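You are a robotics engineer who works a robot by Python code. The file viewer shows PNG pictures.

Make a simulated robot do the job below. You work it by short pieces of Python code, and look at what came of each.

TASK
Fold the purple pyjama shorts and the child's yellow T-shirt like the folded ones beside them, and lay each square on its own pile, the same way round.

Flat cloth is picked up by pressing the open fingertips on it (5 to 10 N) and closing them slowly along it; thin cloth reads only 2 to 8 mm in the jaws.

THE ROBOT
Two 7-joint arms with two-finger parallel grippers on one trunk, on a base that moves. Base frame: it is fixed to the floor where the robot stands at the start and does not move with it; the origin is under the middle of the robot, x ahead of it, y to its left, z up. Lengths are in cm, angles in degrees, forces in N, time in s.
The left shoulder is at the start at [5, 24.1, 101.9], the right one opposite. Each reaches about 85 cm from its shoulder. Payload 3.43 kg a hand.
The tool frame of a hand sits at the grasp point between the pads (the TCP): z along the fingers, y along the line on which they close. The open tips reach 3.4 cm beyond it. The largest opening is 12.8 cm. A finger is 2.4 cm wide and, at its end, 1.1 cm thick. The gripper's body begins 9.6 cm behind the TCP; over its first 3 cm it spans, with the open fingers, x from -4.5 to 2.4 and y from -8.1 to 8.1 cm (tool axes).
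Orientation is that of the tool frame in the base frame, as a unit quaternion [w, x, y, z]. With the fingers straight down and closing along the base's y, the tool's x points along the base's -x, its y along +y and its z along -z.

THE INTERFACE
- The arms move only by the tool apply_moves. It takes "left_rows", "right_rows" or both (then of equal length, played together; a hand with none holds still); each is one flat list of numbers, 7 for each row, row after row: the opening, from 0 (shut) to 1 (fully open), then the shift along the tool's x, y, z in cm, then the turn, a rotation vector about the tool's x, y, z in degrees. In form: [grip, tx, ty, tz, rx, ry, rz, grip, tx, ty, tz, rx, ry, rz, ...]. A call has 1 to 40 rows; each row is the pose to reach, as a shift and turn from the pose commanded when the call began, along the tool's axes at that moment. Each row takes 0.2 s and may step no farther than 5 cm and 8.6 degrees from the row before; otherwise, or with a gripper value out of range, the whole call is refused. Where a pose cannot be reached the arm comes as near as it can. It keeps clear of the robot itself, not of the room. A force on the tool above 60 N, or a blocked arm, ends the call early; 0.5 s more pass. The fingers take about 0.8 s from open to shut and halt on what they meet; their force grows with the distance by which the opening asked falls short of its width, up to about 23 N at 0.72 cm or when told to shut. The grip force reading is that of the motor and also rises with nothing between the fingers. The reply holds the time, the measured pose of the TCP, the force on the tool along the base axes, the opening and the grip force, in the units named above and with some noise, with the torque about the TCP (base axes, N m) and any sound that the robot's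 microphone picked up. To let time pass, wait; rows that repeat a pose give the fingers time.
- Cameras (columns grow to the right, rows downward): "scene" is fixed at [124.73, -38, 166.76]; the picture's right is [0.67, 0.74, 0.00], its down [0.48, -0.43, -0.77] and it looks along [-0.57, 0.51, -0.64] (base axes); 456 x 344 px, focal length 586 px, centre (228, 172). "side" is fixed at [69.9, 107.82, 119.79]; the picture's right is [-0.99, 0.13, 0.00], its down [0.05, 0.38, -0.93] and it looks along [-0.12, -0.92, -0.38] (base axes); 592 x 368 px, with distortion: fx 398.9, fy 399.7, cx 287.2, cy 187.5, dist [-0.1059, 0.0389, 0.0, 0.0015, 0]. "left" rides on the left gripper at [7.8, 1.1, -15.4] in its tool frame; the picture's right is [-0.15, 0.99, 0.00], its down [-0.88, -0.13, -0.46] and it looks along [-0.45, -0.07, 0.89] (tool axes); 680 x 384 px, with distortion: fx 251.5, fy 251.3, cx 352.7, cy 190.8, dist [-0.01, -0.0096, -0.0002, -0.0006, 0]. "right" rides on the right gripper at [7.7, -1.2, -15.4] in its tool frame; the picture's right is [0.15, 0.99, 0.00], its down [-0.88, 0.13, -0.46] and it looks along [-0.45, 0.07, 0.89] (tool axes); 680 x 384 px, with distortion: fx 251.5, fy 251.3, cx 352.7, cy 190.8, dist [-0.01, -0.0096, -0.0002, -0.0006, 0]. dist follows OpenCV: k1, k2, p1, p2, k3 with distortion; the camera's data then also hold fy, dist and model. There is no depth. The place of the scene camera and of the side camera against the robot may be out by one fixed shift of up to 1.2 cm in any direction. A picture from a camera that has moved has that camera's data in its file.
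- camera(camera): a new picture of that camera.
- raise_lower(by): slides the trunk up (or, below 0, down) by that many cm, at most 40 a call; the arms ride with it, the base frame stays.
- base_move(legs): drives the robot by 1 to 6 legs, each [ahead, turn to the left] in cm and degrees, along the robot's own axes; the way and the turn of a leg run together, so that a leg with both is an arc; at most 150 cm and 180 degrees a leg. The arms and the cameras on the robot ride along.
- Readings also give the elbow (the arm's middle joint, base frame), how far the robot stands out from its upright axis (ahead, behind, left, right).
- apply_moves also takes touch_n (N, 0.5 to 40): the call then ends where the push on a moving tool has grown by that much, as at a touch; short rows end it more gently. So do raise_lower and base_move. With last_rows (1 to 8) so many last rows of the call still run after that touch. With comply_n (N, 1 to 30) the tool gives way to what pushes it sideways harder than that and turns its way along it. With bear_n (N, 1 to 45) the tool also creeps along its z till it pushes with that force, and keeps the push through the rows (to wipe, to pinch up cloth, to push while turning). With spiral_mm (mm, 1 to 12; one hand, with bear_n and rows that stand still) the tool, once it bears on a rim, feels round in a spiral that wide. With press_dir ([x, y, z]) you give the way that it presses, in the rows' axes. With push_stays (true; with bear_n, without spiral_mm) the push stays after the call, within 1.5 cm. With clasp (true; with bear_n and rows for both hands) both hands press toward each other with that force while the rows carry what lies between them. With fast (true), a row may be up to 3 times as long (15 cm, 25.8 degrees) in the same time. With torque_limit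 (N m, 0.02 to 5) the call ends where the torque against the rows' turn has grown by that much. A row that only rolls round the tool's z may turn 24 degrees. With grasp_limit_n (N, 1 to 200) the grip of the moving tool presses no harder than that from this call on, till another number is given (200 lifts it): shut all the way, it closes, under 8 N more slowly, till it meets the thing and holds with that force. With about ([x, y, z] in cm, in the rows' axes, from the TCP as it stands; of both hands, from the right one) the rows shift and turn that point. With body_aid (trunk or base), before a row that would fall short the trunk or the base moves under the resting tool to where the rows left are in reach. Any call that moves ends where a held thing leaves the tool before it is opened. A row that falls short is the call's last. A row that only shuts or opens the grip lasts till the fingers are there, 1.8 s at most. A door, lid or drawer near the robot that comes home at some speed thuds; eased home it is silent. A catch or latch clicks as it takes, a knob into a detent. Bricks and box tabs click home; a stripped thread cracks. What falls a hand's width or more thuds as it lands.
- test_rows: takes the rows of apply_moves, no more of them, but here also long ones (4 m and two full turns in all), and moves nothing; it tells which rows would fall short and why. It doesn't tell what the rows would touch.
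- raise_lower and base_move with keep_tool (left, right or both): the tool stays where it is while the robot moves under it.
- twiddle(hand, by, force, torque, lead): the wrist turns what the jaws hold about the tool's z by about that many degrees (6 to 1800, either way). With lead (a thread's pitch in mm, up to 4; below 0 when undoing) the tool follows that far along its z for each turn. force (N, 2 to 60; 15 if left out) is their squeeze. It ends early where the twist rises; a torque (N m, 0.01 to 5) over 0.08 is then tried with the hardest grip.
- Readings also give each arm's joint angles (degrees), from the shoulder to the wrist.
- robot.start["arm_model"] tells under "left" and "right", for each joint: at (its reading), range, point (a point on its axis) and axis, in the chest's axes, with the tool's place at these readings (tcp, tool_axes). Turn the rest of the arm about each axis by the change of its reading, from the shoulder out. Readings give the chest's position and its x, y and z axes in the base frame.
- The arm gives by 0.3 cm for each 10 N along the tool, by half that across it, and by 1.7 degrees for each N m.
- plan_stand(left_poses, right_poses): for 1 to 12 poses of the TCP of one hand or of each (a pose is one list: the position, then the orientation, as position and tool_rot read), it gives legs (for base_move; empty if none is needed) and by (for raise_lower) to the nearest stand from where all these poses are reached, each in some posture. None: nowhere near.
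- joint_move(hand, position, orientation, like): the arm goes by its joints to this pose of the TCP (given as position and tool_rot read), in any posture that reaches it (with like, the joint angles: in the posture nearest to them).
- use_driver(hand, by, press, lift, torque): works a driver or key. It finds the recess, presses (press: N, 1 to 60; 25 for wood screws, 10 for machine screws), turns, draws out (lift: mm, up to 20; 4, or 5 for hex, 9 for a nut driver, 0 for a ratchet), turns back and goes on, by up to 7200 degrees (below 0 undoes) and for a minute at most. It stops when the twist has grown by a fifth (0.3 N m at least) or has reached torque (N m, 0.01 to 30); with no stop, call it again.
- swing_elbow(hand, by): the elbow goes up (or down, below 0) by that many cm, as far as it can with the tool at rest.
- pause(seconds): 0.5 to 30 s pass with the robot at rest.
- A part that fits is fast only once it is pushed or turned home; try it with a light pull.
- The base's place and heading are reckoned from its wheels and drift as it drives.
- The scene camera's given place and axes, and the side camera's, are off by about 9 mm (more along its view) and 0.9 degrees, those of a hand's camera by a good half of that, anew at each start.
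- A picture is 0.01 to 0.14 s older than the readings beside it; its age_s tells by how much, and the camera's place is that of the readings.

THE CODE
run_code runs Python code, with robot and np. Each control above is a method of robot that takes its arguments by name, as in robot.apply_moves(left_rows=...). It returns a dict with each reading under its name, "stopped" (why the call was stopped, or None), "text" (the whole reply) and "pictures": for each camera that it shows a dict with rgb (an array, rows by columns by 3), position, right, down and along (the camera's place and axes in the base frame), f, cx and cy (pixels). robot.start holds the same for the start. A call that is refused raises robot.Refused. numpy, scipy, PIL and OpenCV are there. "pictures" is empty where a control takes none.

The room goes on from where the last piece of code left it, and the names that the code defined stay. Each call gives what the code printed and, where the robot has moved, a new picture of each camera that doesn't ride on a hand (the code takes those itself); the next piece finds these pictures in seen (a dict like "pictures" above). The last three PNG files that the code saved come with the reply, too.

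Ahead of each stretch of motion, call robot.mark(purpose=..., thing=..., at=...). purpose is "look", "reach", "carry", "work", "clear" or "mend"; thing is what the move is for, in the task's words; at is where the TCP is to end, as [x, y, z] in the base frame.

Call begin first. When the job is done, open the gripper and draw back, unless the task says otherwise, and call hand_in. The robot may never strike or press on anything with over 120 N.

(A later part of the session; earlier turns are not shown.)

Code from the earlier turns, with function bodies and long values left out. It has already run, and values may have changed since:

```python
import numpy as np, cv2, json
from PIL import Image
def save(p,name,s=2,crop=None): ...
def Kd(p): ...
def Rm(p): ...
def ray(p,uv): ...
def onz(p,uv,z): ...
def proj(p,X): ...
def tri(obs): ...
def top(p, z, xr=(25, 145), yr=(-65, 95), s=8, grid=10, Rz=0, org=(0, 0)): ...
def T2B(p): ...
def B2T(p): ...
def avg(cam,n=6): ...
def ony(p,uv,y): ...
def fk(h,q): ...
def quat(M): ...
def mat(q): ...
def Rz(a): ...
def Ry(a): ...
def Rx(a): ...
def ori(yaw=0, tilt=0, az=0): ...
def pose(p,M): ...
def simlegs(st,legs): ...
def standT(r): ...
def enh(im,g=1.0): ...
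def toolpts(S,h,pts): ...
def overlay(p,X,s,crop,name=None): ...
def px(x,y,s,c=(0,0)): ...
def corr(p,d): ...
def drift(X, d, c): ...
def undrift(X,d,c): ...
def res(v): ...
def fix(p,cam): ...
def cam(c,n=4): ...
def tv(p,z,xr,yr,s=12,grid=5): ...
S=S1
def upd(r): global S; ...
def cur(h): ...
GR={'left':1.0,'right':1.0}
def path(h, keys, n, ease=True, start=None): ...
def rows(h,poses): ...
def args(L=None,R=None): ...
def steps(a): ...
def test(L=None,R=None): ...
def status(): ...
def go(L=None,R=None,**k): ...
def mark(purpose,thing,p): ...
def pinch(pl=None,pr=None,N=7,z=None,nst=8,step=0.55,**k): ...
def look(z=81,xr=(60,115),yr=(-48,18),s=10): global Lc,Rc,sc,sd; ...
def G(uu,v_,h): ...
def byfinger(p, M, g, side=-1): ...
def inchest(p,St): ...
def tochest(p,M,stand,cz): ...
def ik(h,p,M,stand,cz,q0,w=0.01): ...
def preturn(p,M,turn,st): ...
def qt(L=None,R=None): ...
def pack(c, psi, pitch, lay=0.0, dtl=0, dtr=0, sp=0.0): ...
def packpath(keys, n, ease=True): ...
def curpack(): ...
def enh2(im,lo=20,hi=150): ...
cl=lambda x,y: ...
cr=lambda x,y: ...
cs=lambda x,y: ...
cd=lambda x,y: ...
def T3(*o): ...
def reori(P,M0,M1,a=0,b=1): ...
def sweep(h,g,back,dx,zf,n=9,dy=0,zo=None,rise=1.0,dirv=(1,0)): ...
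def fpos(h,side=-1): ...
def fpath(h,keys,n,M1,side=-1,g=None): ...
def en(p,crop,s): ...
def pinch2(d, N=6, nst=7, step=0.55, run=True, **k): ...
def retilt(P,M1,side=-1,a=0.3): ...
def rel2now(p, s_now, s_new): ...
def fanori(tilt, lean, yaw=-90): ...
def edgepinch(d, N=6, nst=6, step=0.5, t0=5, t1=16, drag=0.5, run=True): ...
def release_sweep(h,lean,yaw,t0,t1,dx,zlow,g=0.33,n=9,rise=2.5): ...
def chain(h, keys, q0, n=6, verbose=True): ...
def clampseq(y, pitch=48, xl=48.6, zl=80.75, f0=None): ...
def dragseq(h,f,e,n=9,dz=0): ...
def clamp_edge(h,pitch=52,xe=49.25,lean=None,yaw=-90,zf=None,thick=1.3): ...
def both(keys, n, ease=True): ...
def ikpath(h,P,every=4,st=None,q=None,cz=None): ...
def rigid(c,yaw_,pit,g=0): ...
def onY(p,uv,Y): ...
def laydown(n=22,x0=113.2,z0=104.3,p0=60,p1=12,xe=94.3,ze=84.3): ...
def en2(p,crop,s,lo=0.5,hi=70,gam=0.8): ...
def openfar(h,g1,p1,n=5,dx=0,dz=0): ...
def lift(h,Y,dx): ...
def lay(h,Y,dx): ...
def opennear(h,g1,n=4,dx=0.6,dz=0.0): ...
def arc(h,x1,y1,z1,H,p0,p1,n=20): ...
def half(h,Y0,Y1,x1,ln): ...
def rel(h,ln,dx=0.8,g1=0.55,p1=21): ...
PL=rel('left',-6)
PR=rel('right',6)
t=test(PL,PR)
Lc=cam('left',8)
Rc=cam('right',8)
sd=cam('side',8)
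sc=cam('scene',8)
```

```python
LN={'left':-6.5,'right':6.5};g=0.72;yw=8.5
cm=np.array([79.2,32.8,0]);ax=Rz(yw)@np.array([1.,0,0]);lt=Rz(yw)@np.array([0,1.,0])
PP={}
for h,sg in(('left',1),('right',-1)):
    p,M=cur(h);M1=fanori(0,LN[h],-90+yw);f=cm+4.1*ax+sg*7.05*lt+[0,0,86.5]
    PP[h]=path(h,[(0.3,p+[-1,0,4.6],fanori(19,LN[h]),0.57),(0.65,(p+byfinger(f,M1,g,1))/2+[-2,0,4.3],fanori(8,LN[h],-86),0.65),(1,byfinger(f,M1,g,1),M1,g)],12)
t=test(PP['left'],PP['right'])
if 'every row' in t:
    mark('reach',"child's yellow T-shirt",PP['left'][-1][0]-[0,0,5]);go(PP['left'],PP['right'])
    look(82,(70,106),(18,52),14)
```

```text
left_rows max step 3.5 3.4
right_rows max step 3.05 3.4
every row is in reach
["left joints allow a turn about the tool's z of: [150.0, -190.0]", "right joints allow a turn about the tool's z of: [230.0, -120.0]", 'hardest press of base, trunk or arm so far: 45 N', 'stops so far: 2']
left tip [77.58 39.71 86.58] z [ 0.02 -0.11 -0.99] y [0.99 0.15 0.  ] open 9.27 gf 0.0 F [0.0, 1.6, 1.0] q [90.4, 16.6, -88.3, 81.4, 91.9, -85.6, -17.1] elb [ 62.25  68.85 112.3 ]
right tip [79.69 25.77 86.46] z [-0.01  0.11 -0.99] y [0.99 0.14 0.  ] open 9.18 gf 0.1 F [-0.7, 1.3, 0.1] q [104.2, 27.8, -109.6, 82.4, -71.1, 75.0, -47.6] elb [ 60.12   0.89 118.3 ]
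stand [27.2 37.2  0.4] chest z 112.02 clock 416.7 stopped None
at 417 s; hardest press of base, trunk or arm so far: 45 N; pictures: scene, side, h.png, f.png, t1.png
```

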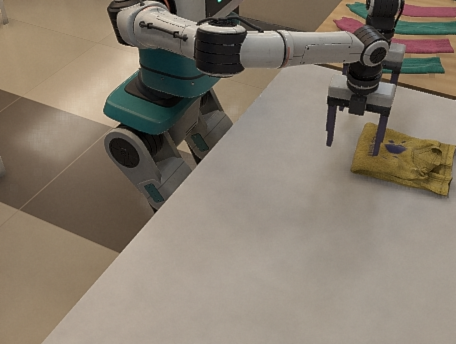

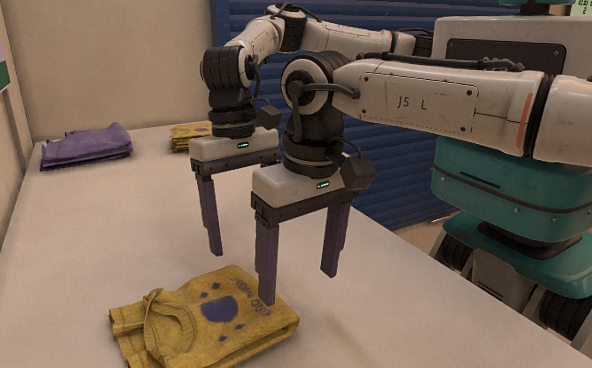

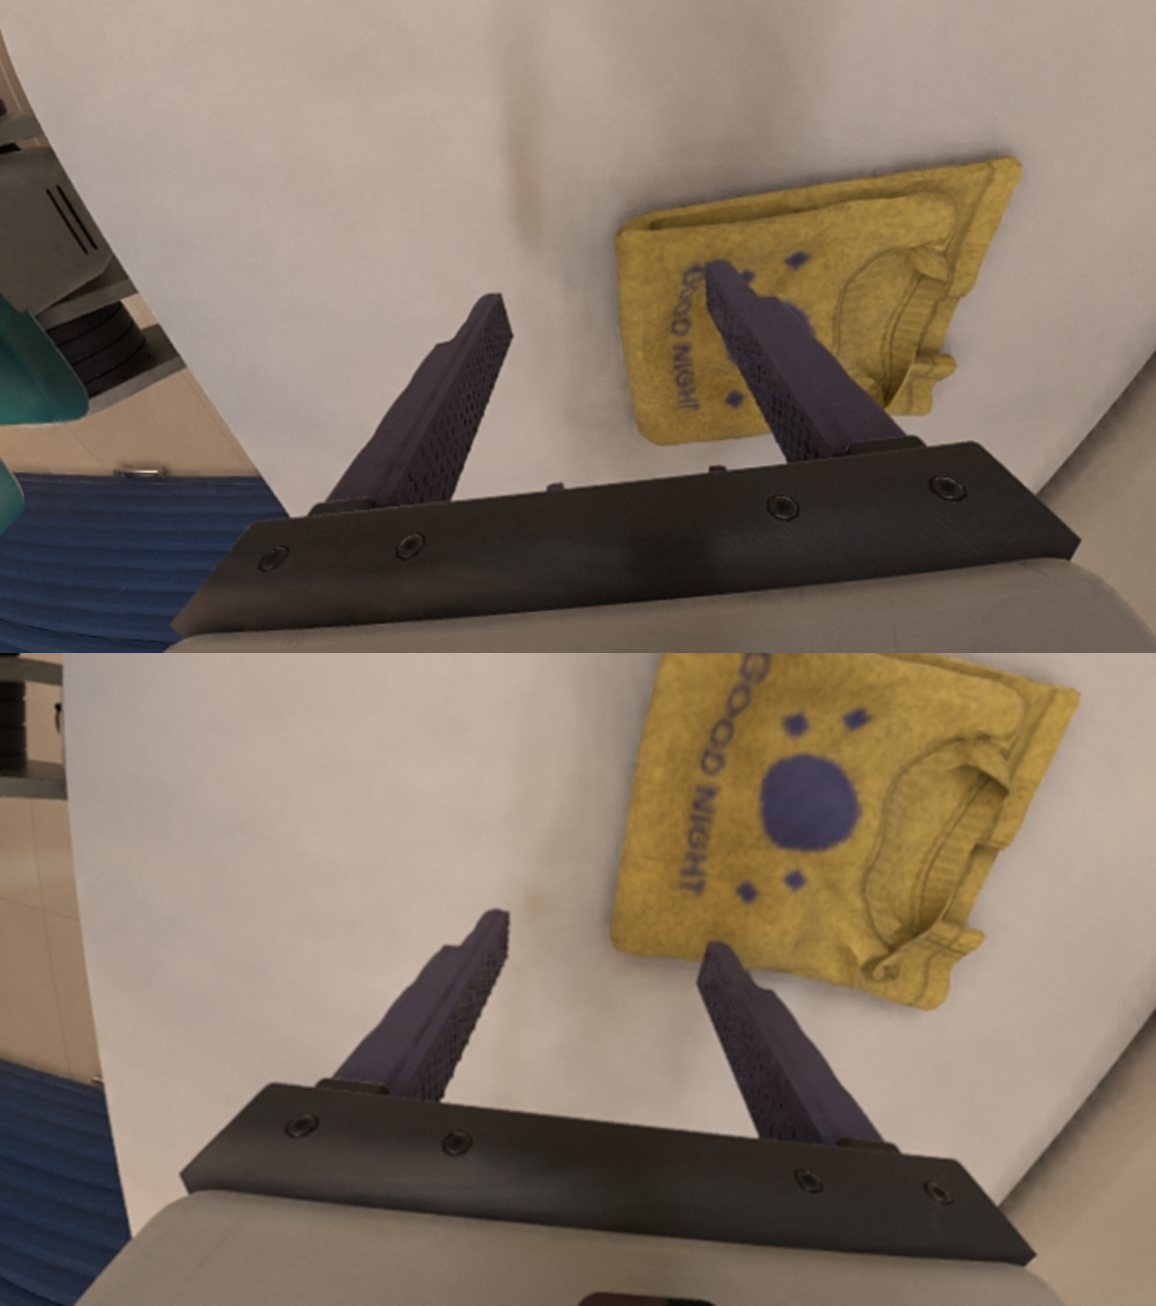

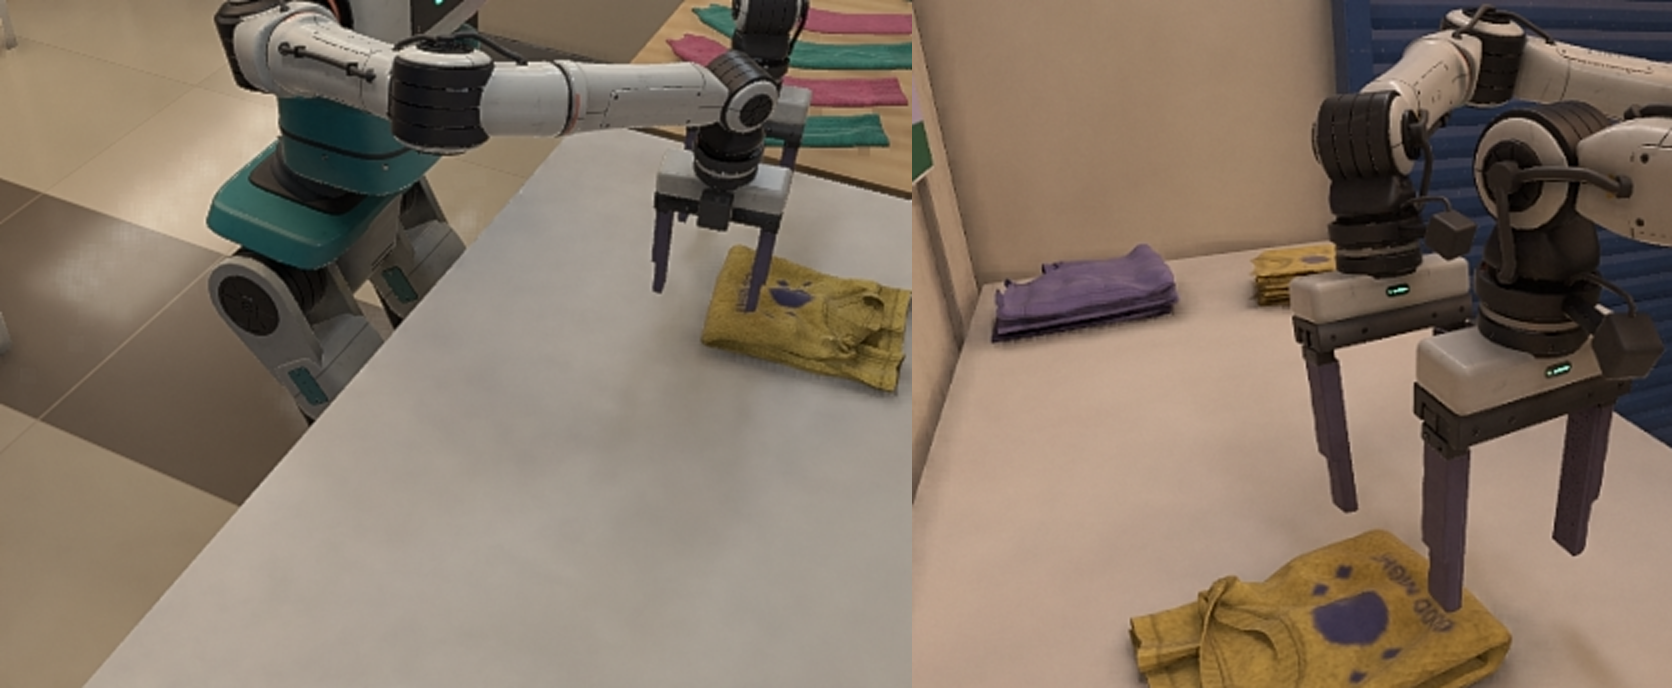

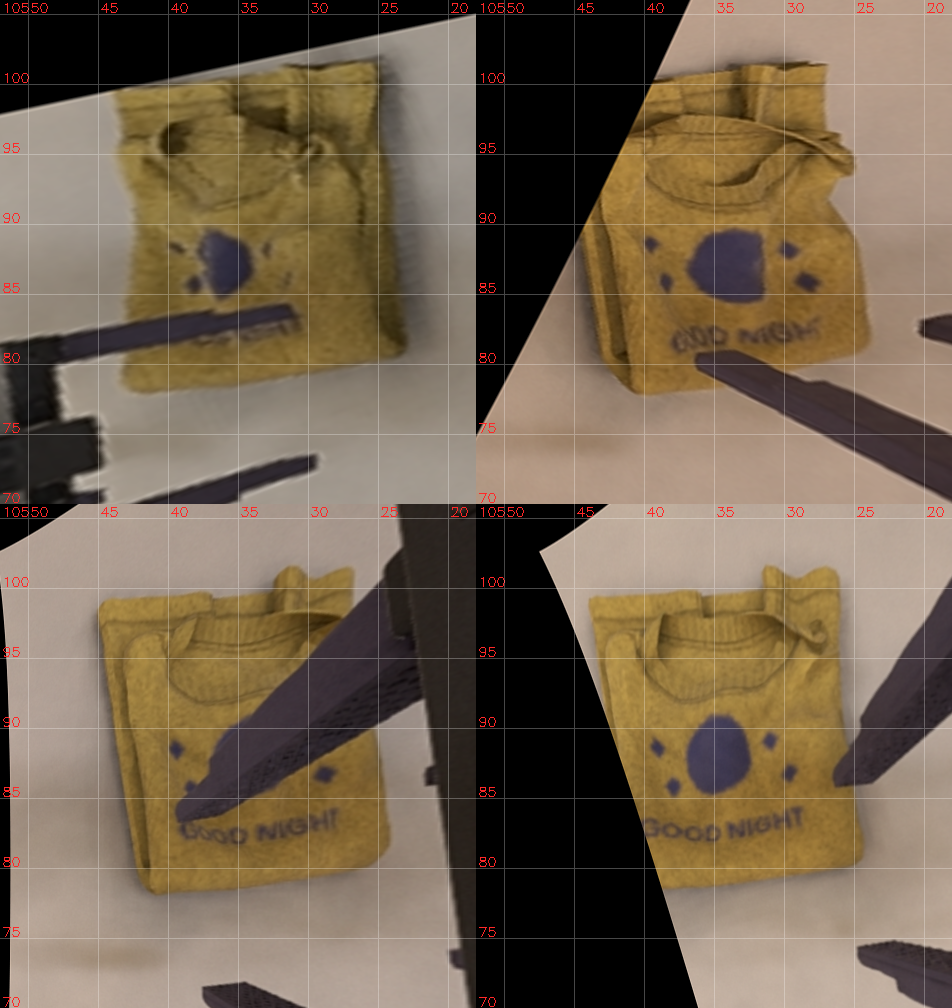

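```python
yw=7.2;cA=np.array([83.35,33.5,0]);cB=np.array([77.5,35.0,0]);HS=13.9
def pose(h,c,yw,z,pit=0):
    sg=1 if h=='left' else -1;M=fanori(pit,LN[h],-90+yw);f=c+sg*HS/2*(Rz(yw)@np.array([0,1.,0]))+[0,0,z];return (byfinger(f,M,g,1),M,g)
PP={h:path(h,[(1,)+pose(h,cA,yw,82.3)],4) for h in('left','right')}
mark('reach',"child's yellow T-shirt",PP['left'][-1][0]-[0,0,1]);t=test(PP['left'],PP['right'])
if 'every row' in t:
    go(PP['left'],PP['right'])
    for h in('left','right'):
        PP[h]=[pose(h,cA,yw,81.8)]*9
        for i in range(7):
            u=(i+1)/7;u=.5*u+.5*(3*u**2-2*u**3);PP[h].append(pose(h,cA+(cB-cA)*u,yw*(1-u),81.8))
    mark('carry',"child's yellow T-shirt",[47,42,81.3]);go(PP['left'],PP['right'],bear_n=4.5)
    look(81.6,(66,102),(18,52),14)
```

```text
left_rows max step 1.26 0.4
right_rows max step 1.22 0.3
every row is in reach
["left joints allow a turn about the tool's z of: [150.0, -190.0]", "right joints allow a turn about the tool's z of: [230.0, -120.0]", 'hardest press of base, trunk or arm so far: 45 N', 'stops so far: 2']
left tip [77.94 39.76 82.23] z [ 0.01 -0.11 -0.99] y [ 0.99  0.13 -0.  ] open 9.27 gf 0.1 F [-2.4, 0.9, 0.5] q [86.8, 16.1, -91.2, 79.6, 89.7, -81.4, -19.8] elb [ 62.28  68.62 110.4 ]
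right tip [79.69 26.01 82.23] z [-0.02  0.11 -0.99] y [ 0.99  0.13 -0.  ] open 9.18 gf 0.0 F [-0.5, 0.5, -0.4] q [100.2, 27.0, -111.7, 81.9, -73.1, 70.2, -47.2] elb [ 60.7    1.32 116.5 ]
stand [27.2 37.2  0.4] chest z 112.16 clock 418.0 stopped None
["left joints allow a turn about the tool's z of: [150.0, -190.0]", "right joints allow a turn about the tool's z of: [210.0, -150.0]", 'hardest press of base, trunk or arm so far: 45 N', 'stops so far: 2']
left tip [72.97 41.81 80.84] z [ 0.01 -0.12 -0.99] y [ 1.   -0.    0.01] open 9.27 gf 0.6 F [-0.7, 0.8, 4.4] q [84.8, 23.8, -91.7, 94.7, 86.9, -80.0, -19.6] elb [ 60.94  72.61 109.5 ]
right tip [73.   28.28 80.86] z [ 0.02  0.12 -0.99] y [ 1.   -0.    0.02] open 9.21 gf 0.3 F [2.1, 1.9, 4.2] q [102.3, 30.2, -114.2, 100.6, -80.4, 64.0, -23.2] elb [ 59.81  -0.28 117.3 ]
stand [27.2 37.2  0.4] chest z 112.15 clock 421.7 stopped None
at 422 s; hardest press of base, trunk or arm so far: 45 N; pictures: scene, side, h.png, f.png, t1.png
```

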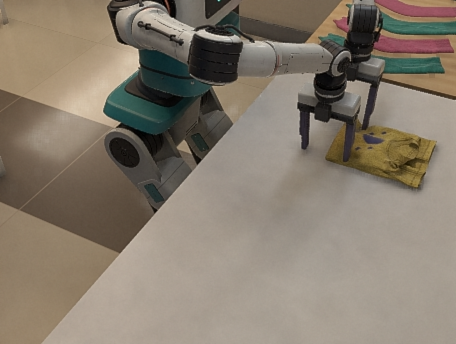

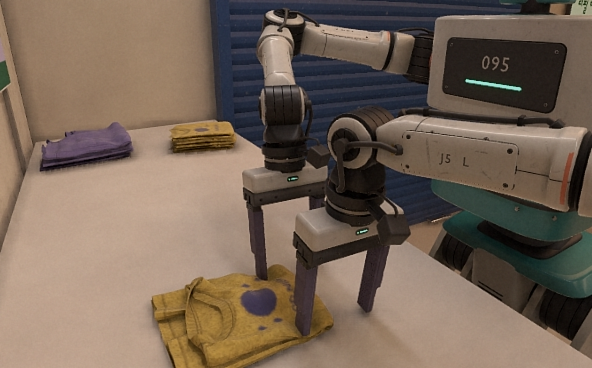

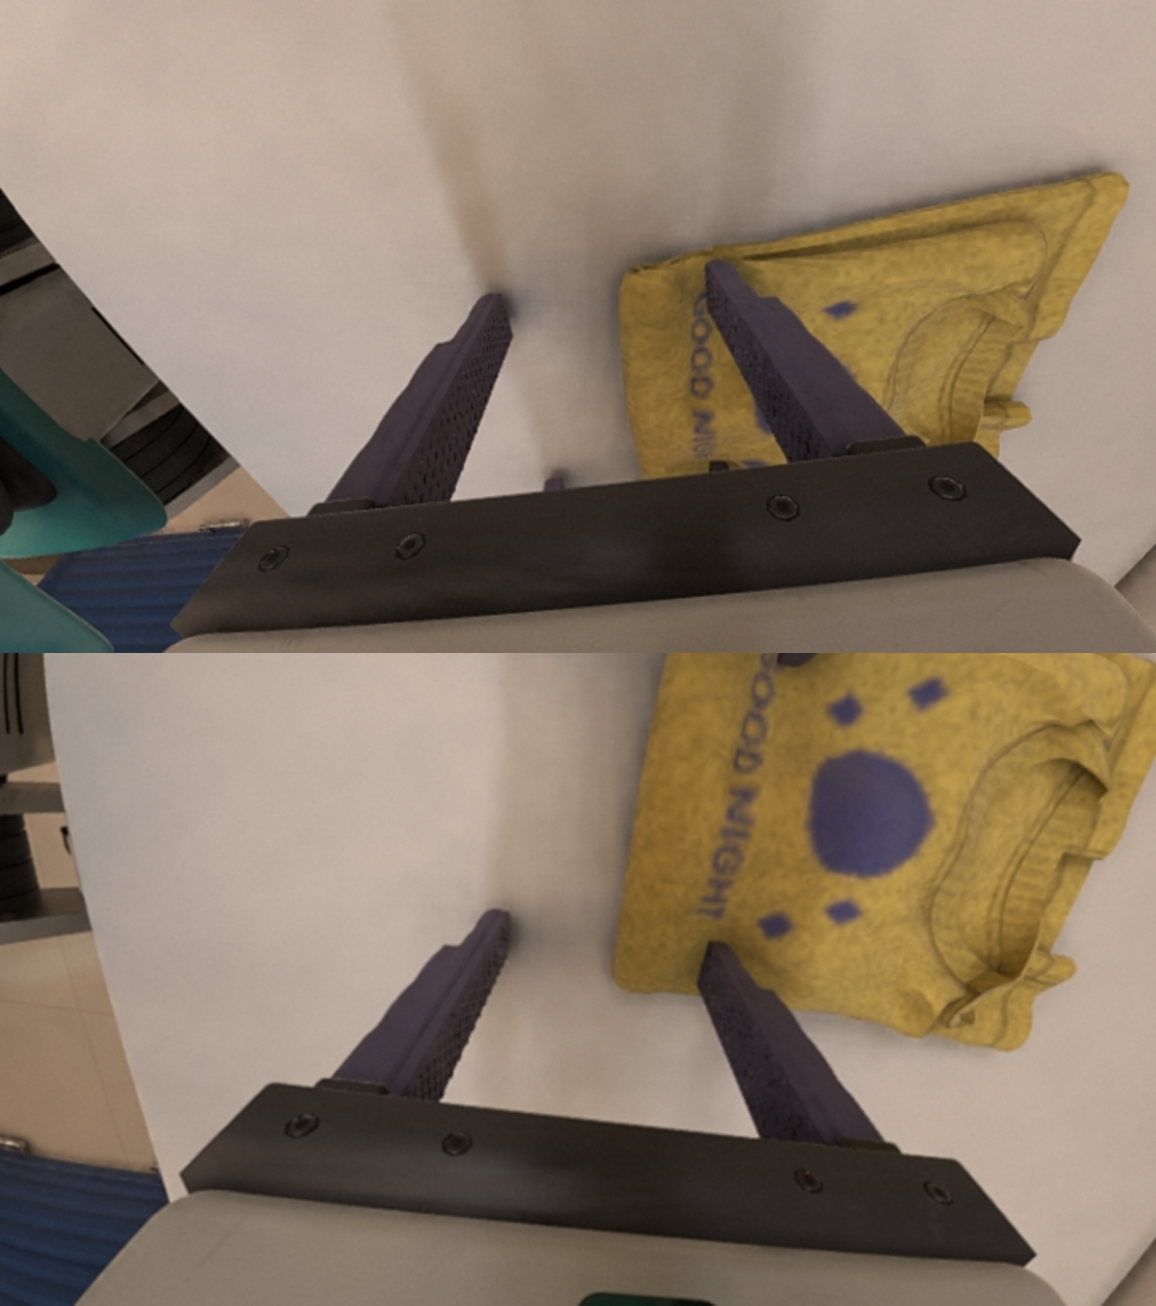

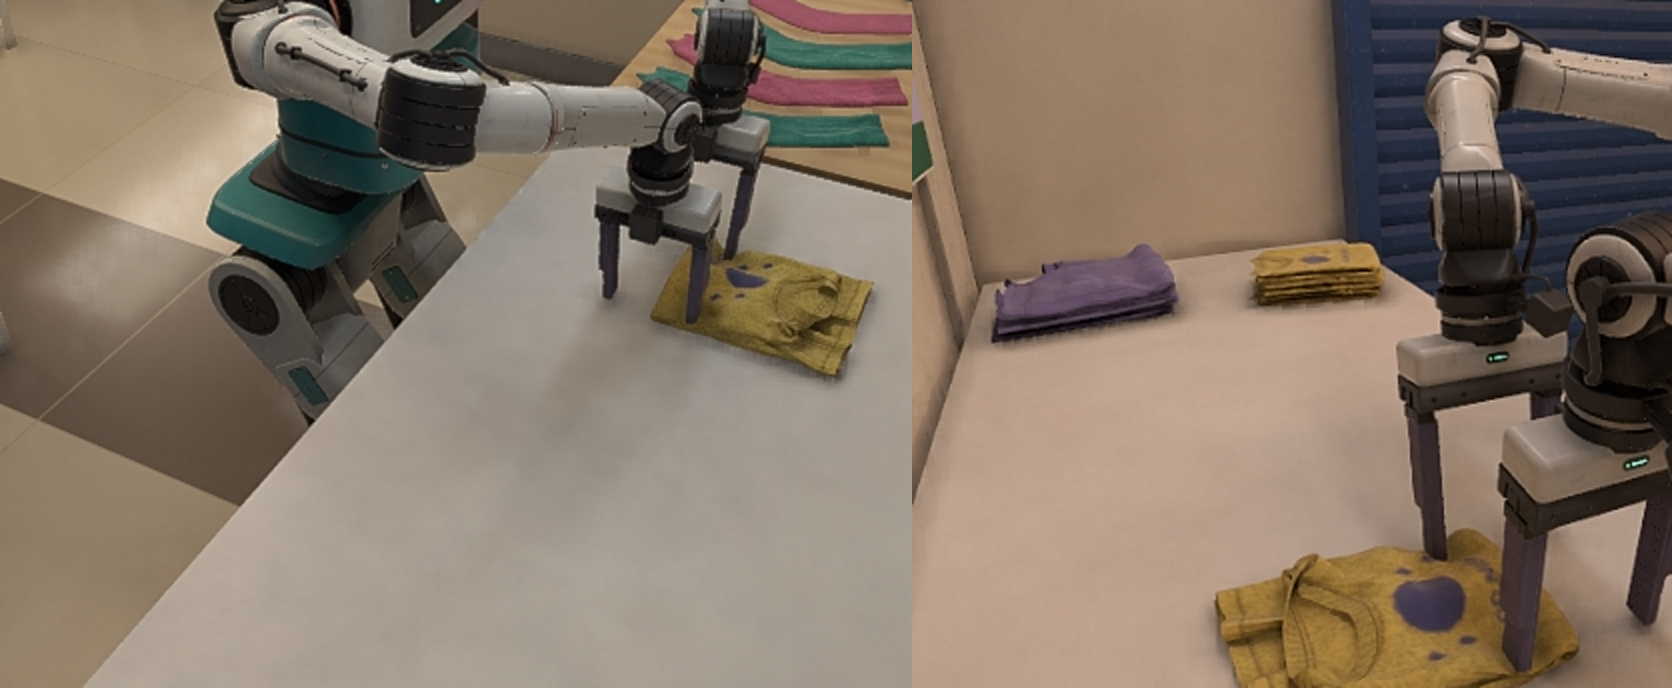

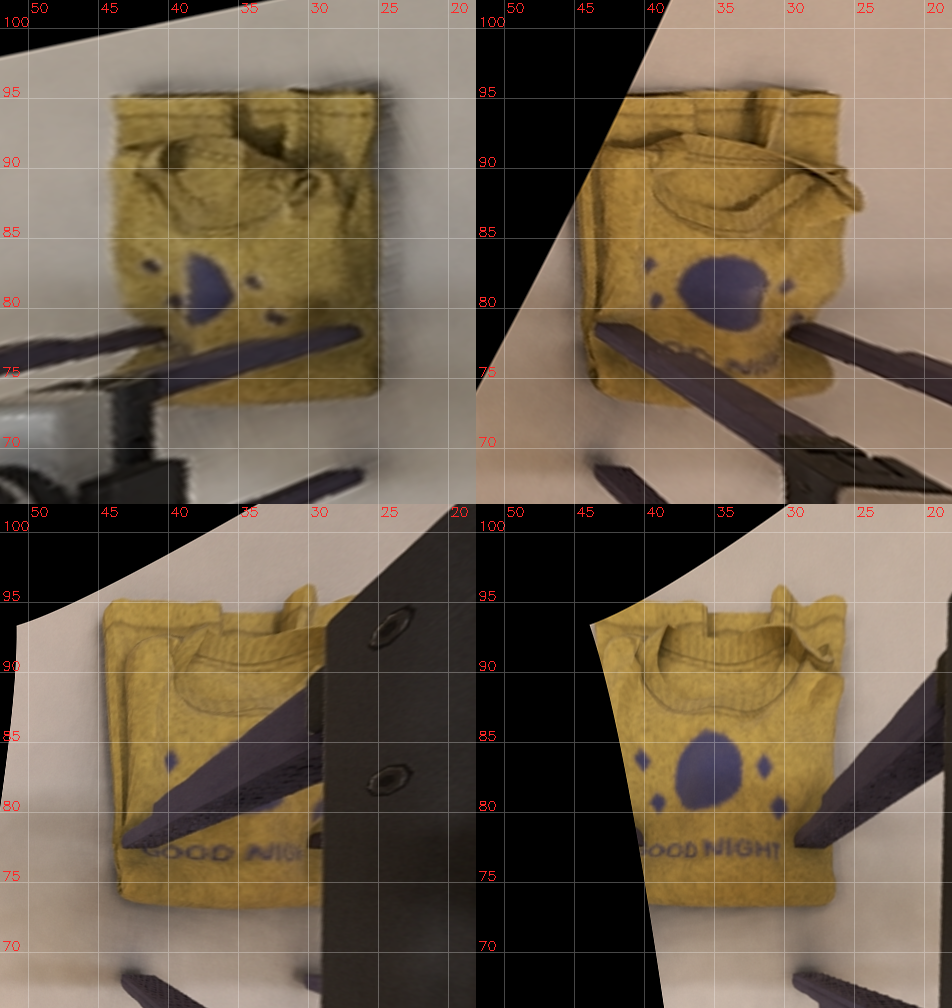

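```python
r=upd(robot.base_move(legs=[[-26,0]]));print(r['text'].split('\n')[-4:]);status()
look(80.1,(36,76),(18,52),13)
```

```text
['chest position: [-11.58, 35.68, 112.16]', 'chest axes: [[0.9398, 0.3417, 0.0005], [-0.3417, 0.9398, -0.0001], [-0.0005, -0.0001, 1.0]]', 'hardest press of base, trunk or arm so far: 45 N', 'stops so far: 2']
left tip [46.87 41.64 80.84] z [ 0.01 -0.12 -0.99] y [ 1.   -0.    0.01] open 9.27 gf 0.0 F [-3.1, 0.4, 3.9] q [84.9, 23.8, -91.7, 94.7, 87.0, -80.0, -19.6] elb [ 35.06  72.42 109.5 ]
right tip [46.82 28.1  80.86] z [ 0.02  0.12 -0.99] y [ 1.   -0.01  0.01] open 9.18 gf 0.0 F [-0.5, 0.0, 3.4] q [102.3, 30.1, -114.2, 100.5, -80.2, 64.1, -23.3] elb [ 33.61  -0.46 117.2 ]
stand [ 1.21 38.08  0.7 ] chest z 112.16 clock 431.2 stopped None
at 431 s; hardest press of base, trunk or arm so far: 45 N; pictures: scene, side, h.png, f.png, t1.png
```

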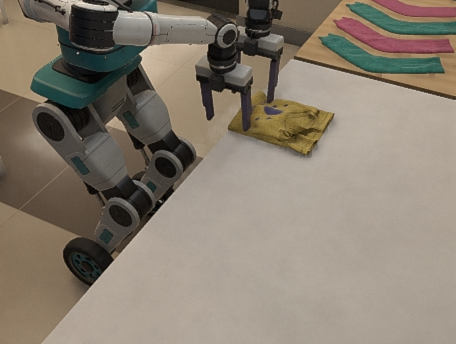

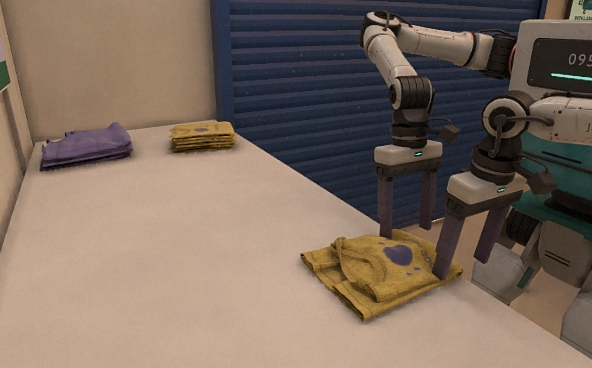

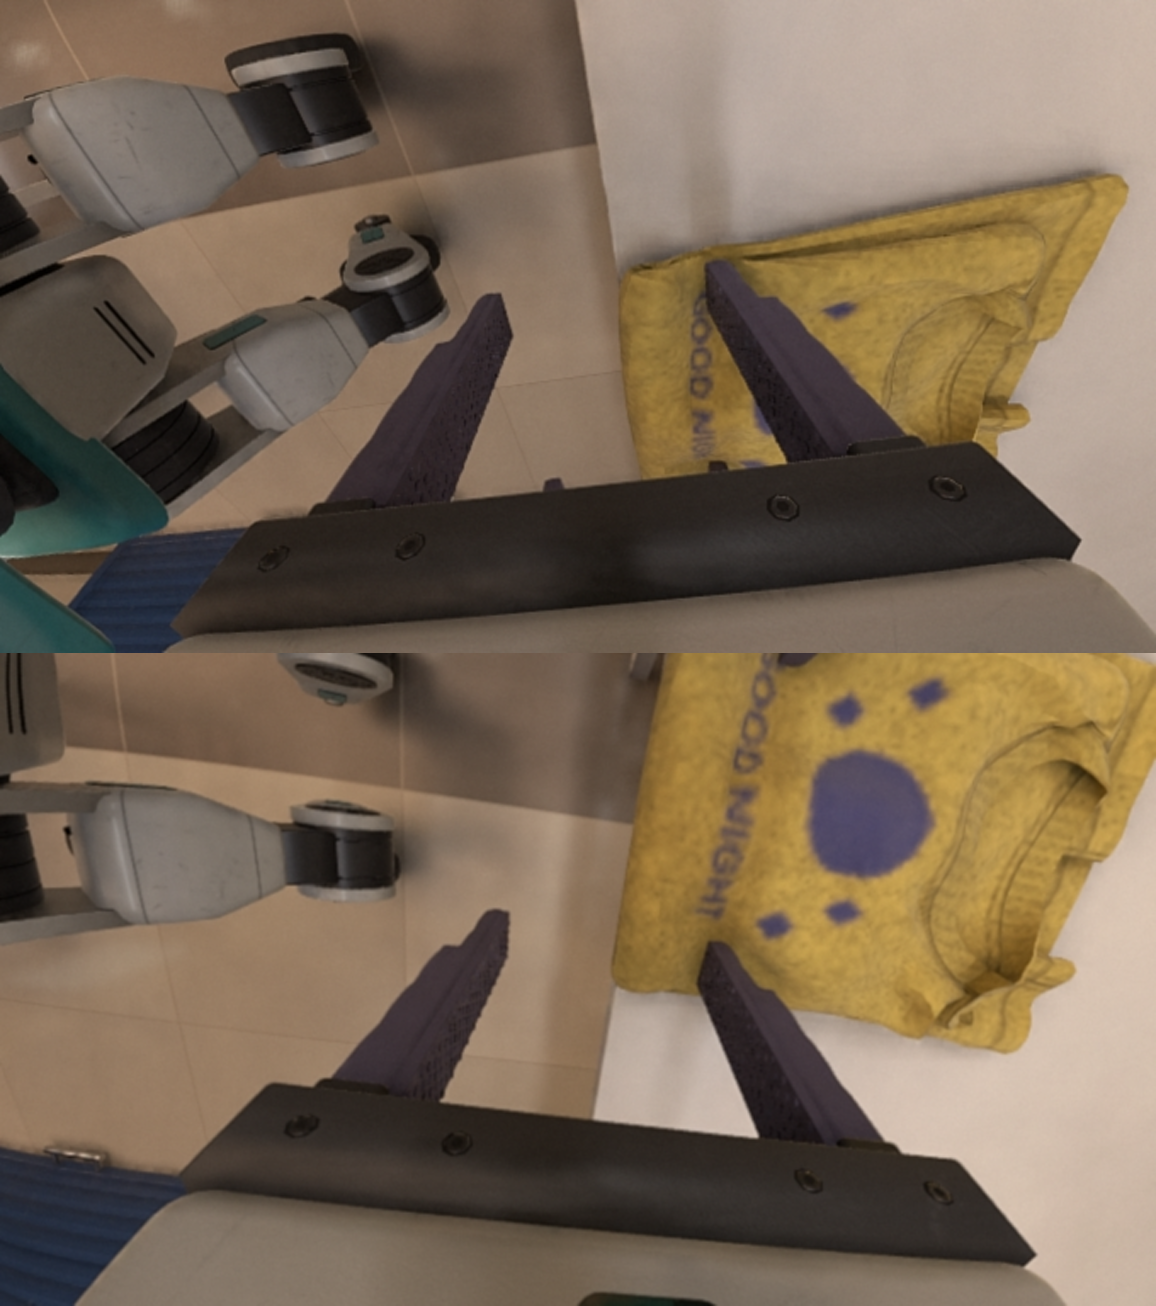

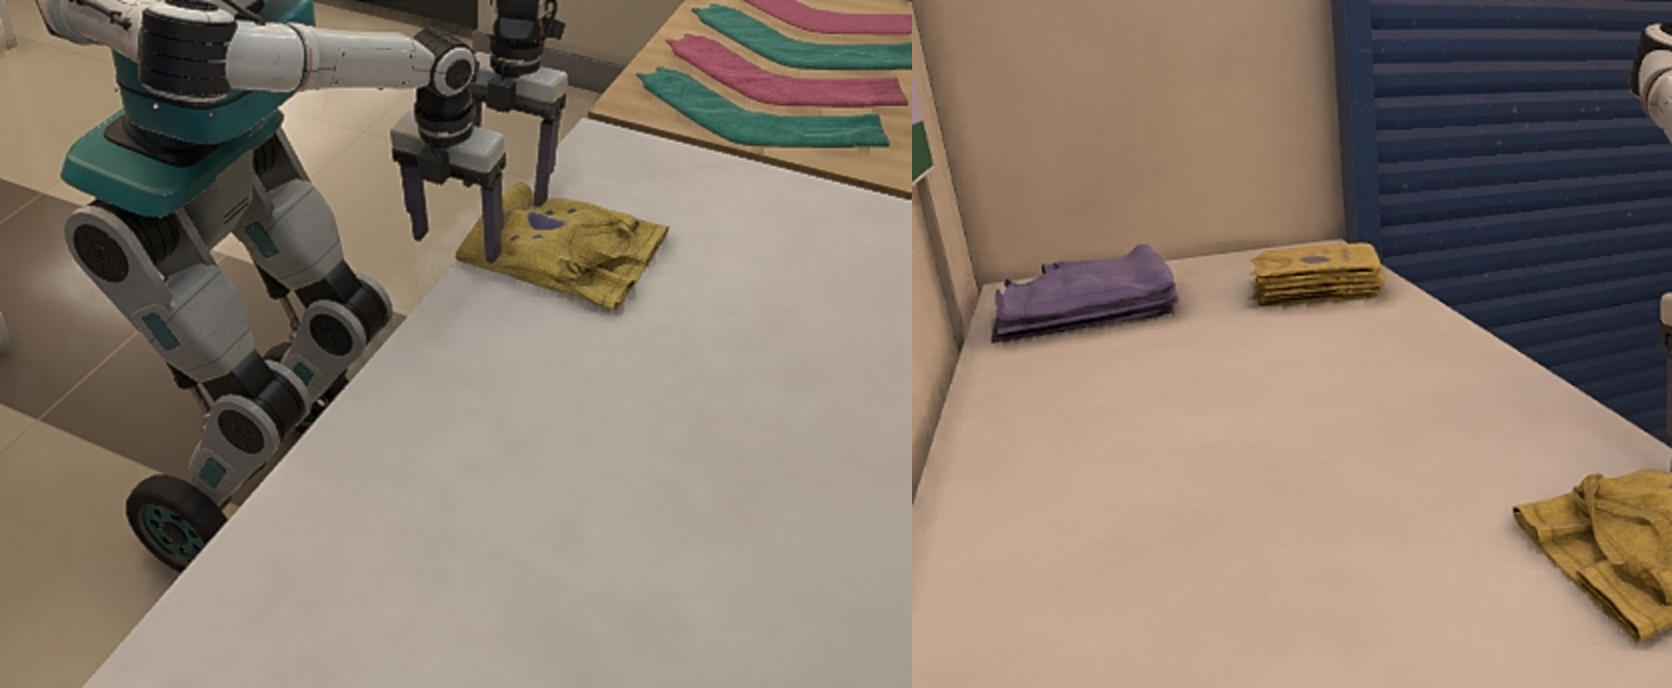

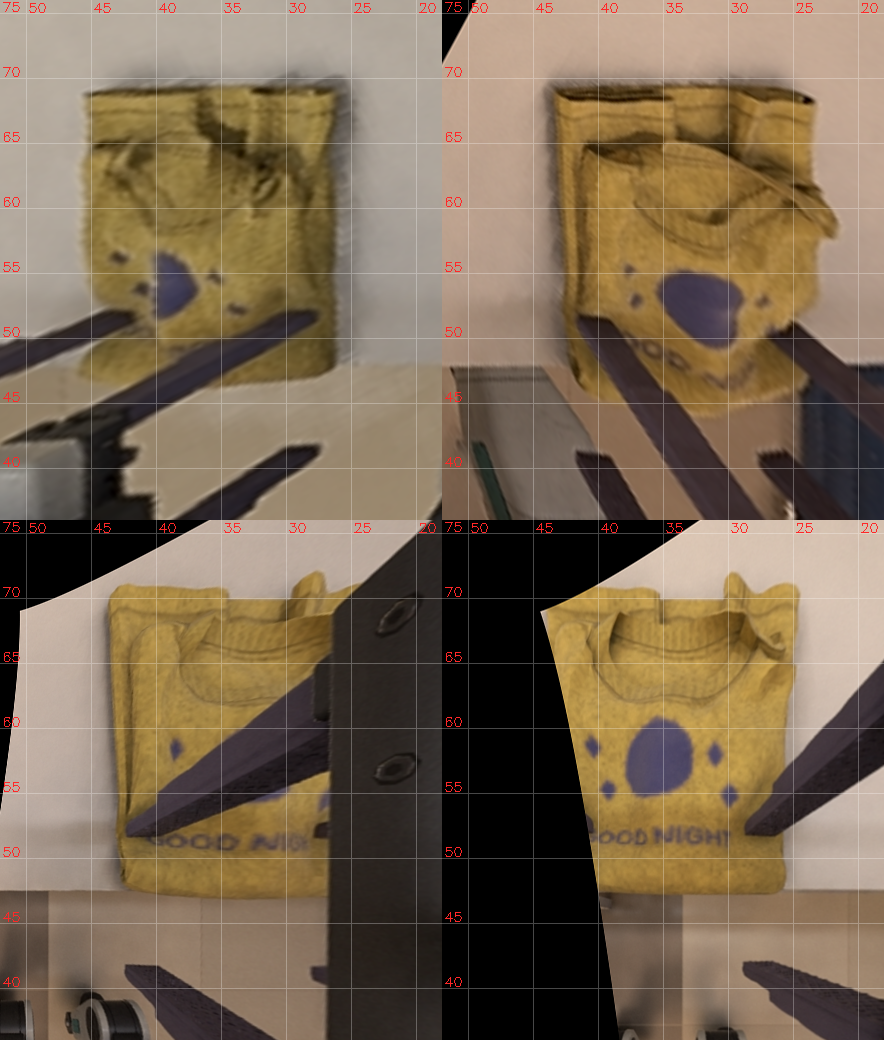

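```python
def edgeX(p,Y0,Y1):
    im=tv(p,80.1,(44,52),(Y0,Y1),20,0).astype(float).mean(2).mean(1);d=np.diff(im);i=np.argmax(np.abs(d));return 52-(i+.5)/20
xl=edgeX(Lc,44.5,48);xr=edgeX(Rc,20,24.5);print(xl,xr)
xe=(xl+xr)/2
def clamp2(h,pitch=50,thick=1.05):
    p,M=cur(h);g=GR[h];f0=p+g*6.4*M[:,1];out=[];zf=f0[2]+0.1
    for i in range(11):
        u=(i+1)/11;up=np.clip((u-0.12)/0.88,0,1);Mi=fanori(pitch*up,LN[h]);gi=g-0.1*u;ux=min(1,u/0.55)
        f=np.array([f0[0]+(xe+0.55-f0[0])*ux,f0[1],f0[2]-0.05+(zf-f0[2]+0.05)*up]);out.append((byfinger(f,Mi,gi,1),Mi,gi))
    g1=g-0.1;n=9
    for i in range(n):
        u=(i+1)/n;gi=g1*(1-u);w=min(1,max(0,(u-.45)/.4))
        f=np.array([xe+0.55-0.6*w,f0[1],zf+0.55*w]);out.append((byfinger(f,Mi,max(gi,thick/12.8),1),Mi,gi))
    return out+[out[-1]]*2
PL=clamp2('left');PR=clamp2('right');ikpath('left',PL,5);ikpath('right',PR,5);t=test(PL,PR)
if 'every row' in t and abs(xl-xr)<0.4 and abs(xe-47.6)<0.4:
    mark('reach',"child's yellow T-shirt",PL[-1][0]);go(PL,PR)
    look(81,(36,76),(18,52),13)
```

```text
47.525 47.625
  left [45. 42. 79.] [ 84.  26. -98. 116.  61. -77.   2.] 0.0 [ 34.  74. 109.]
  left [45. 42. 78.] [  77.   23. -111.  126.   19.  -87.   22.] 0.0 [ 34.  73. 105.]
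  left [47. 42. 79.] [  77.   22. -113.  126.   14.  -89.   23.] 0.0 [ 34.  72. 105.]
  left [47. 42. 81.] [  80.   22. -111.  127.   17.  -89.   22.] 0.0 [ 35.  73. 106.]
  left [47. 42. 81.] [  80.   22. -111.  127.   17.  -89.   22.] 0.0 [ 35.  73. 106.]
  right [45. 28. 80.] [ 103.   35. -119.  123. -114.   60.    5.] 0.01 [ 33.  -2. 117.]
  right [45. 28. 78.] [  99.   25. -136.  134. -161.   76.   41.] 0.1 [ 35.   2. 115.]
  right [47. 28. 79.] [ 107.   14. -144.  133. -161.   76.   55.] 0.68 [ 36.   8. 119.]
  right [47. 28. 81.] [ 110.   16. -144.  135. -161.   74.   54.] 0.07 [ 35.   7. 121.]
  right [47. 28. 81.] [ 110.   16. -144.  135. -161.   74.   54.] 0.07 [ 35.   7. 121.]
left_rows max step 0.85 5.2
right_rows max step 0.84 5.2
every row is in reach
["left joints allow a turn about the tool's z of: [240.0, -220.0]", "right joints allow a turn about the tool's z of: [140.0, -230.0]", 'hardest press of base, trunk or arm so far: 45 N', 'stops so far: 2']
left tip [47.18 41.64 81.16] z [ 0.76 -0.11 -0.64] y [0.64 0.   0.77] open 0.81 gf 18.9 F [0.8, -0.5, 2.0] q [80.2, 23.8, -112.1, 128.7, 17.1, -89.2, 23.2] elb [ 34.59  72.59 106.4 ]
right tip [47.22 28.08 81.19] z [ 0.76  0.11 -0.64] y [ 0.64 -0.    0.76] open 0.78 gf 20.6 F [-2.2, 1.0, 1.2] q [104.3, 20.8, -137.8, 134.6, -161.2, 77.2, 46.3] elb [ 35.22   3.75 117.9 ]
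stand [ 1.22 38.08  0.7 ] chest z 112.06 clock 436.7 stopped None
at 437 s; hardest press of base, trunk or arm so far: 45 N; pictures: scene, side, h.png, f.png, t1.png
```

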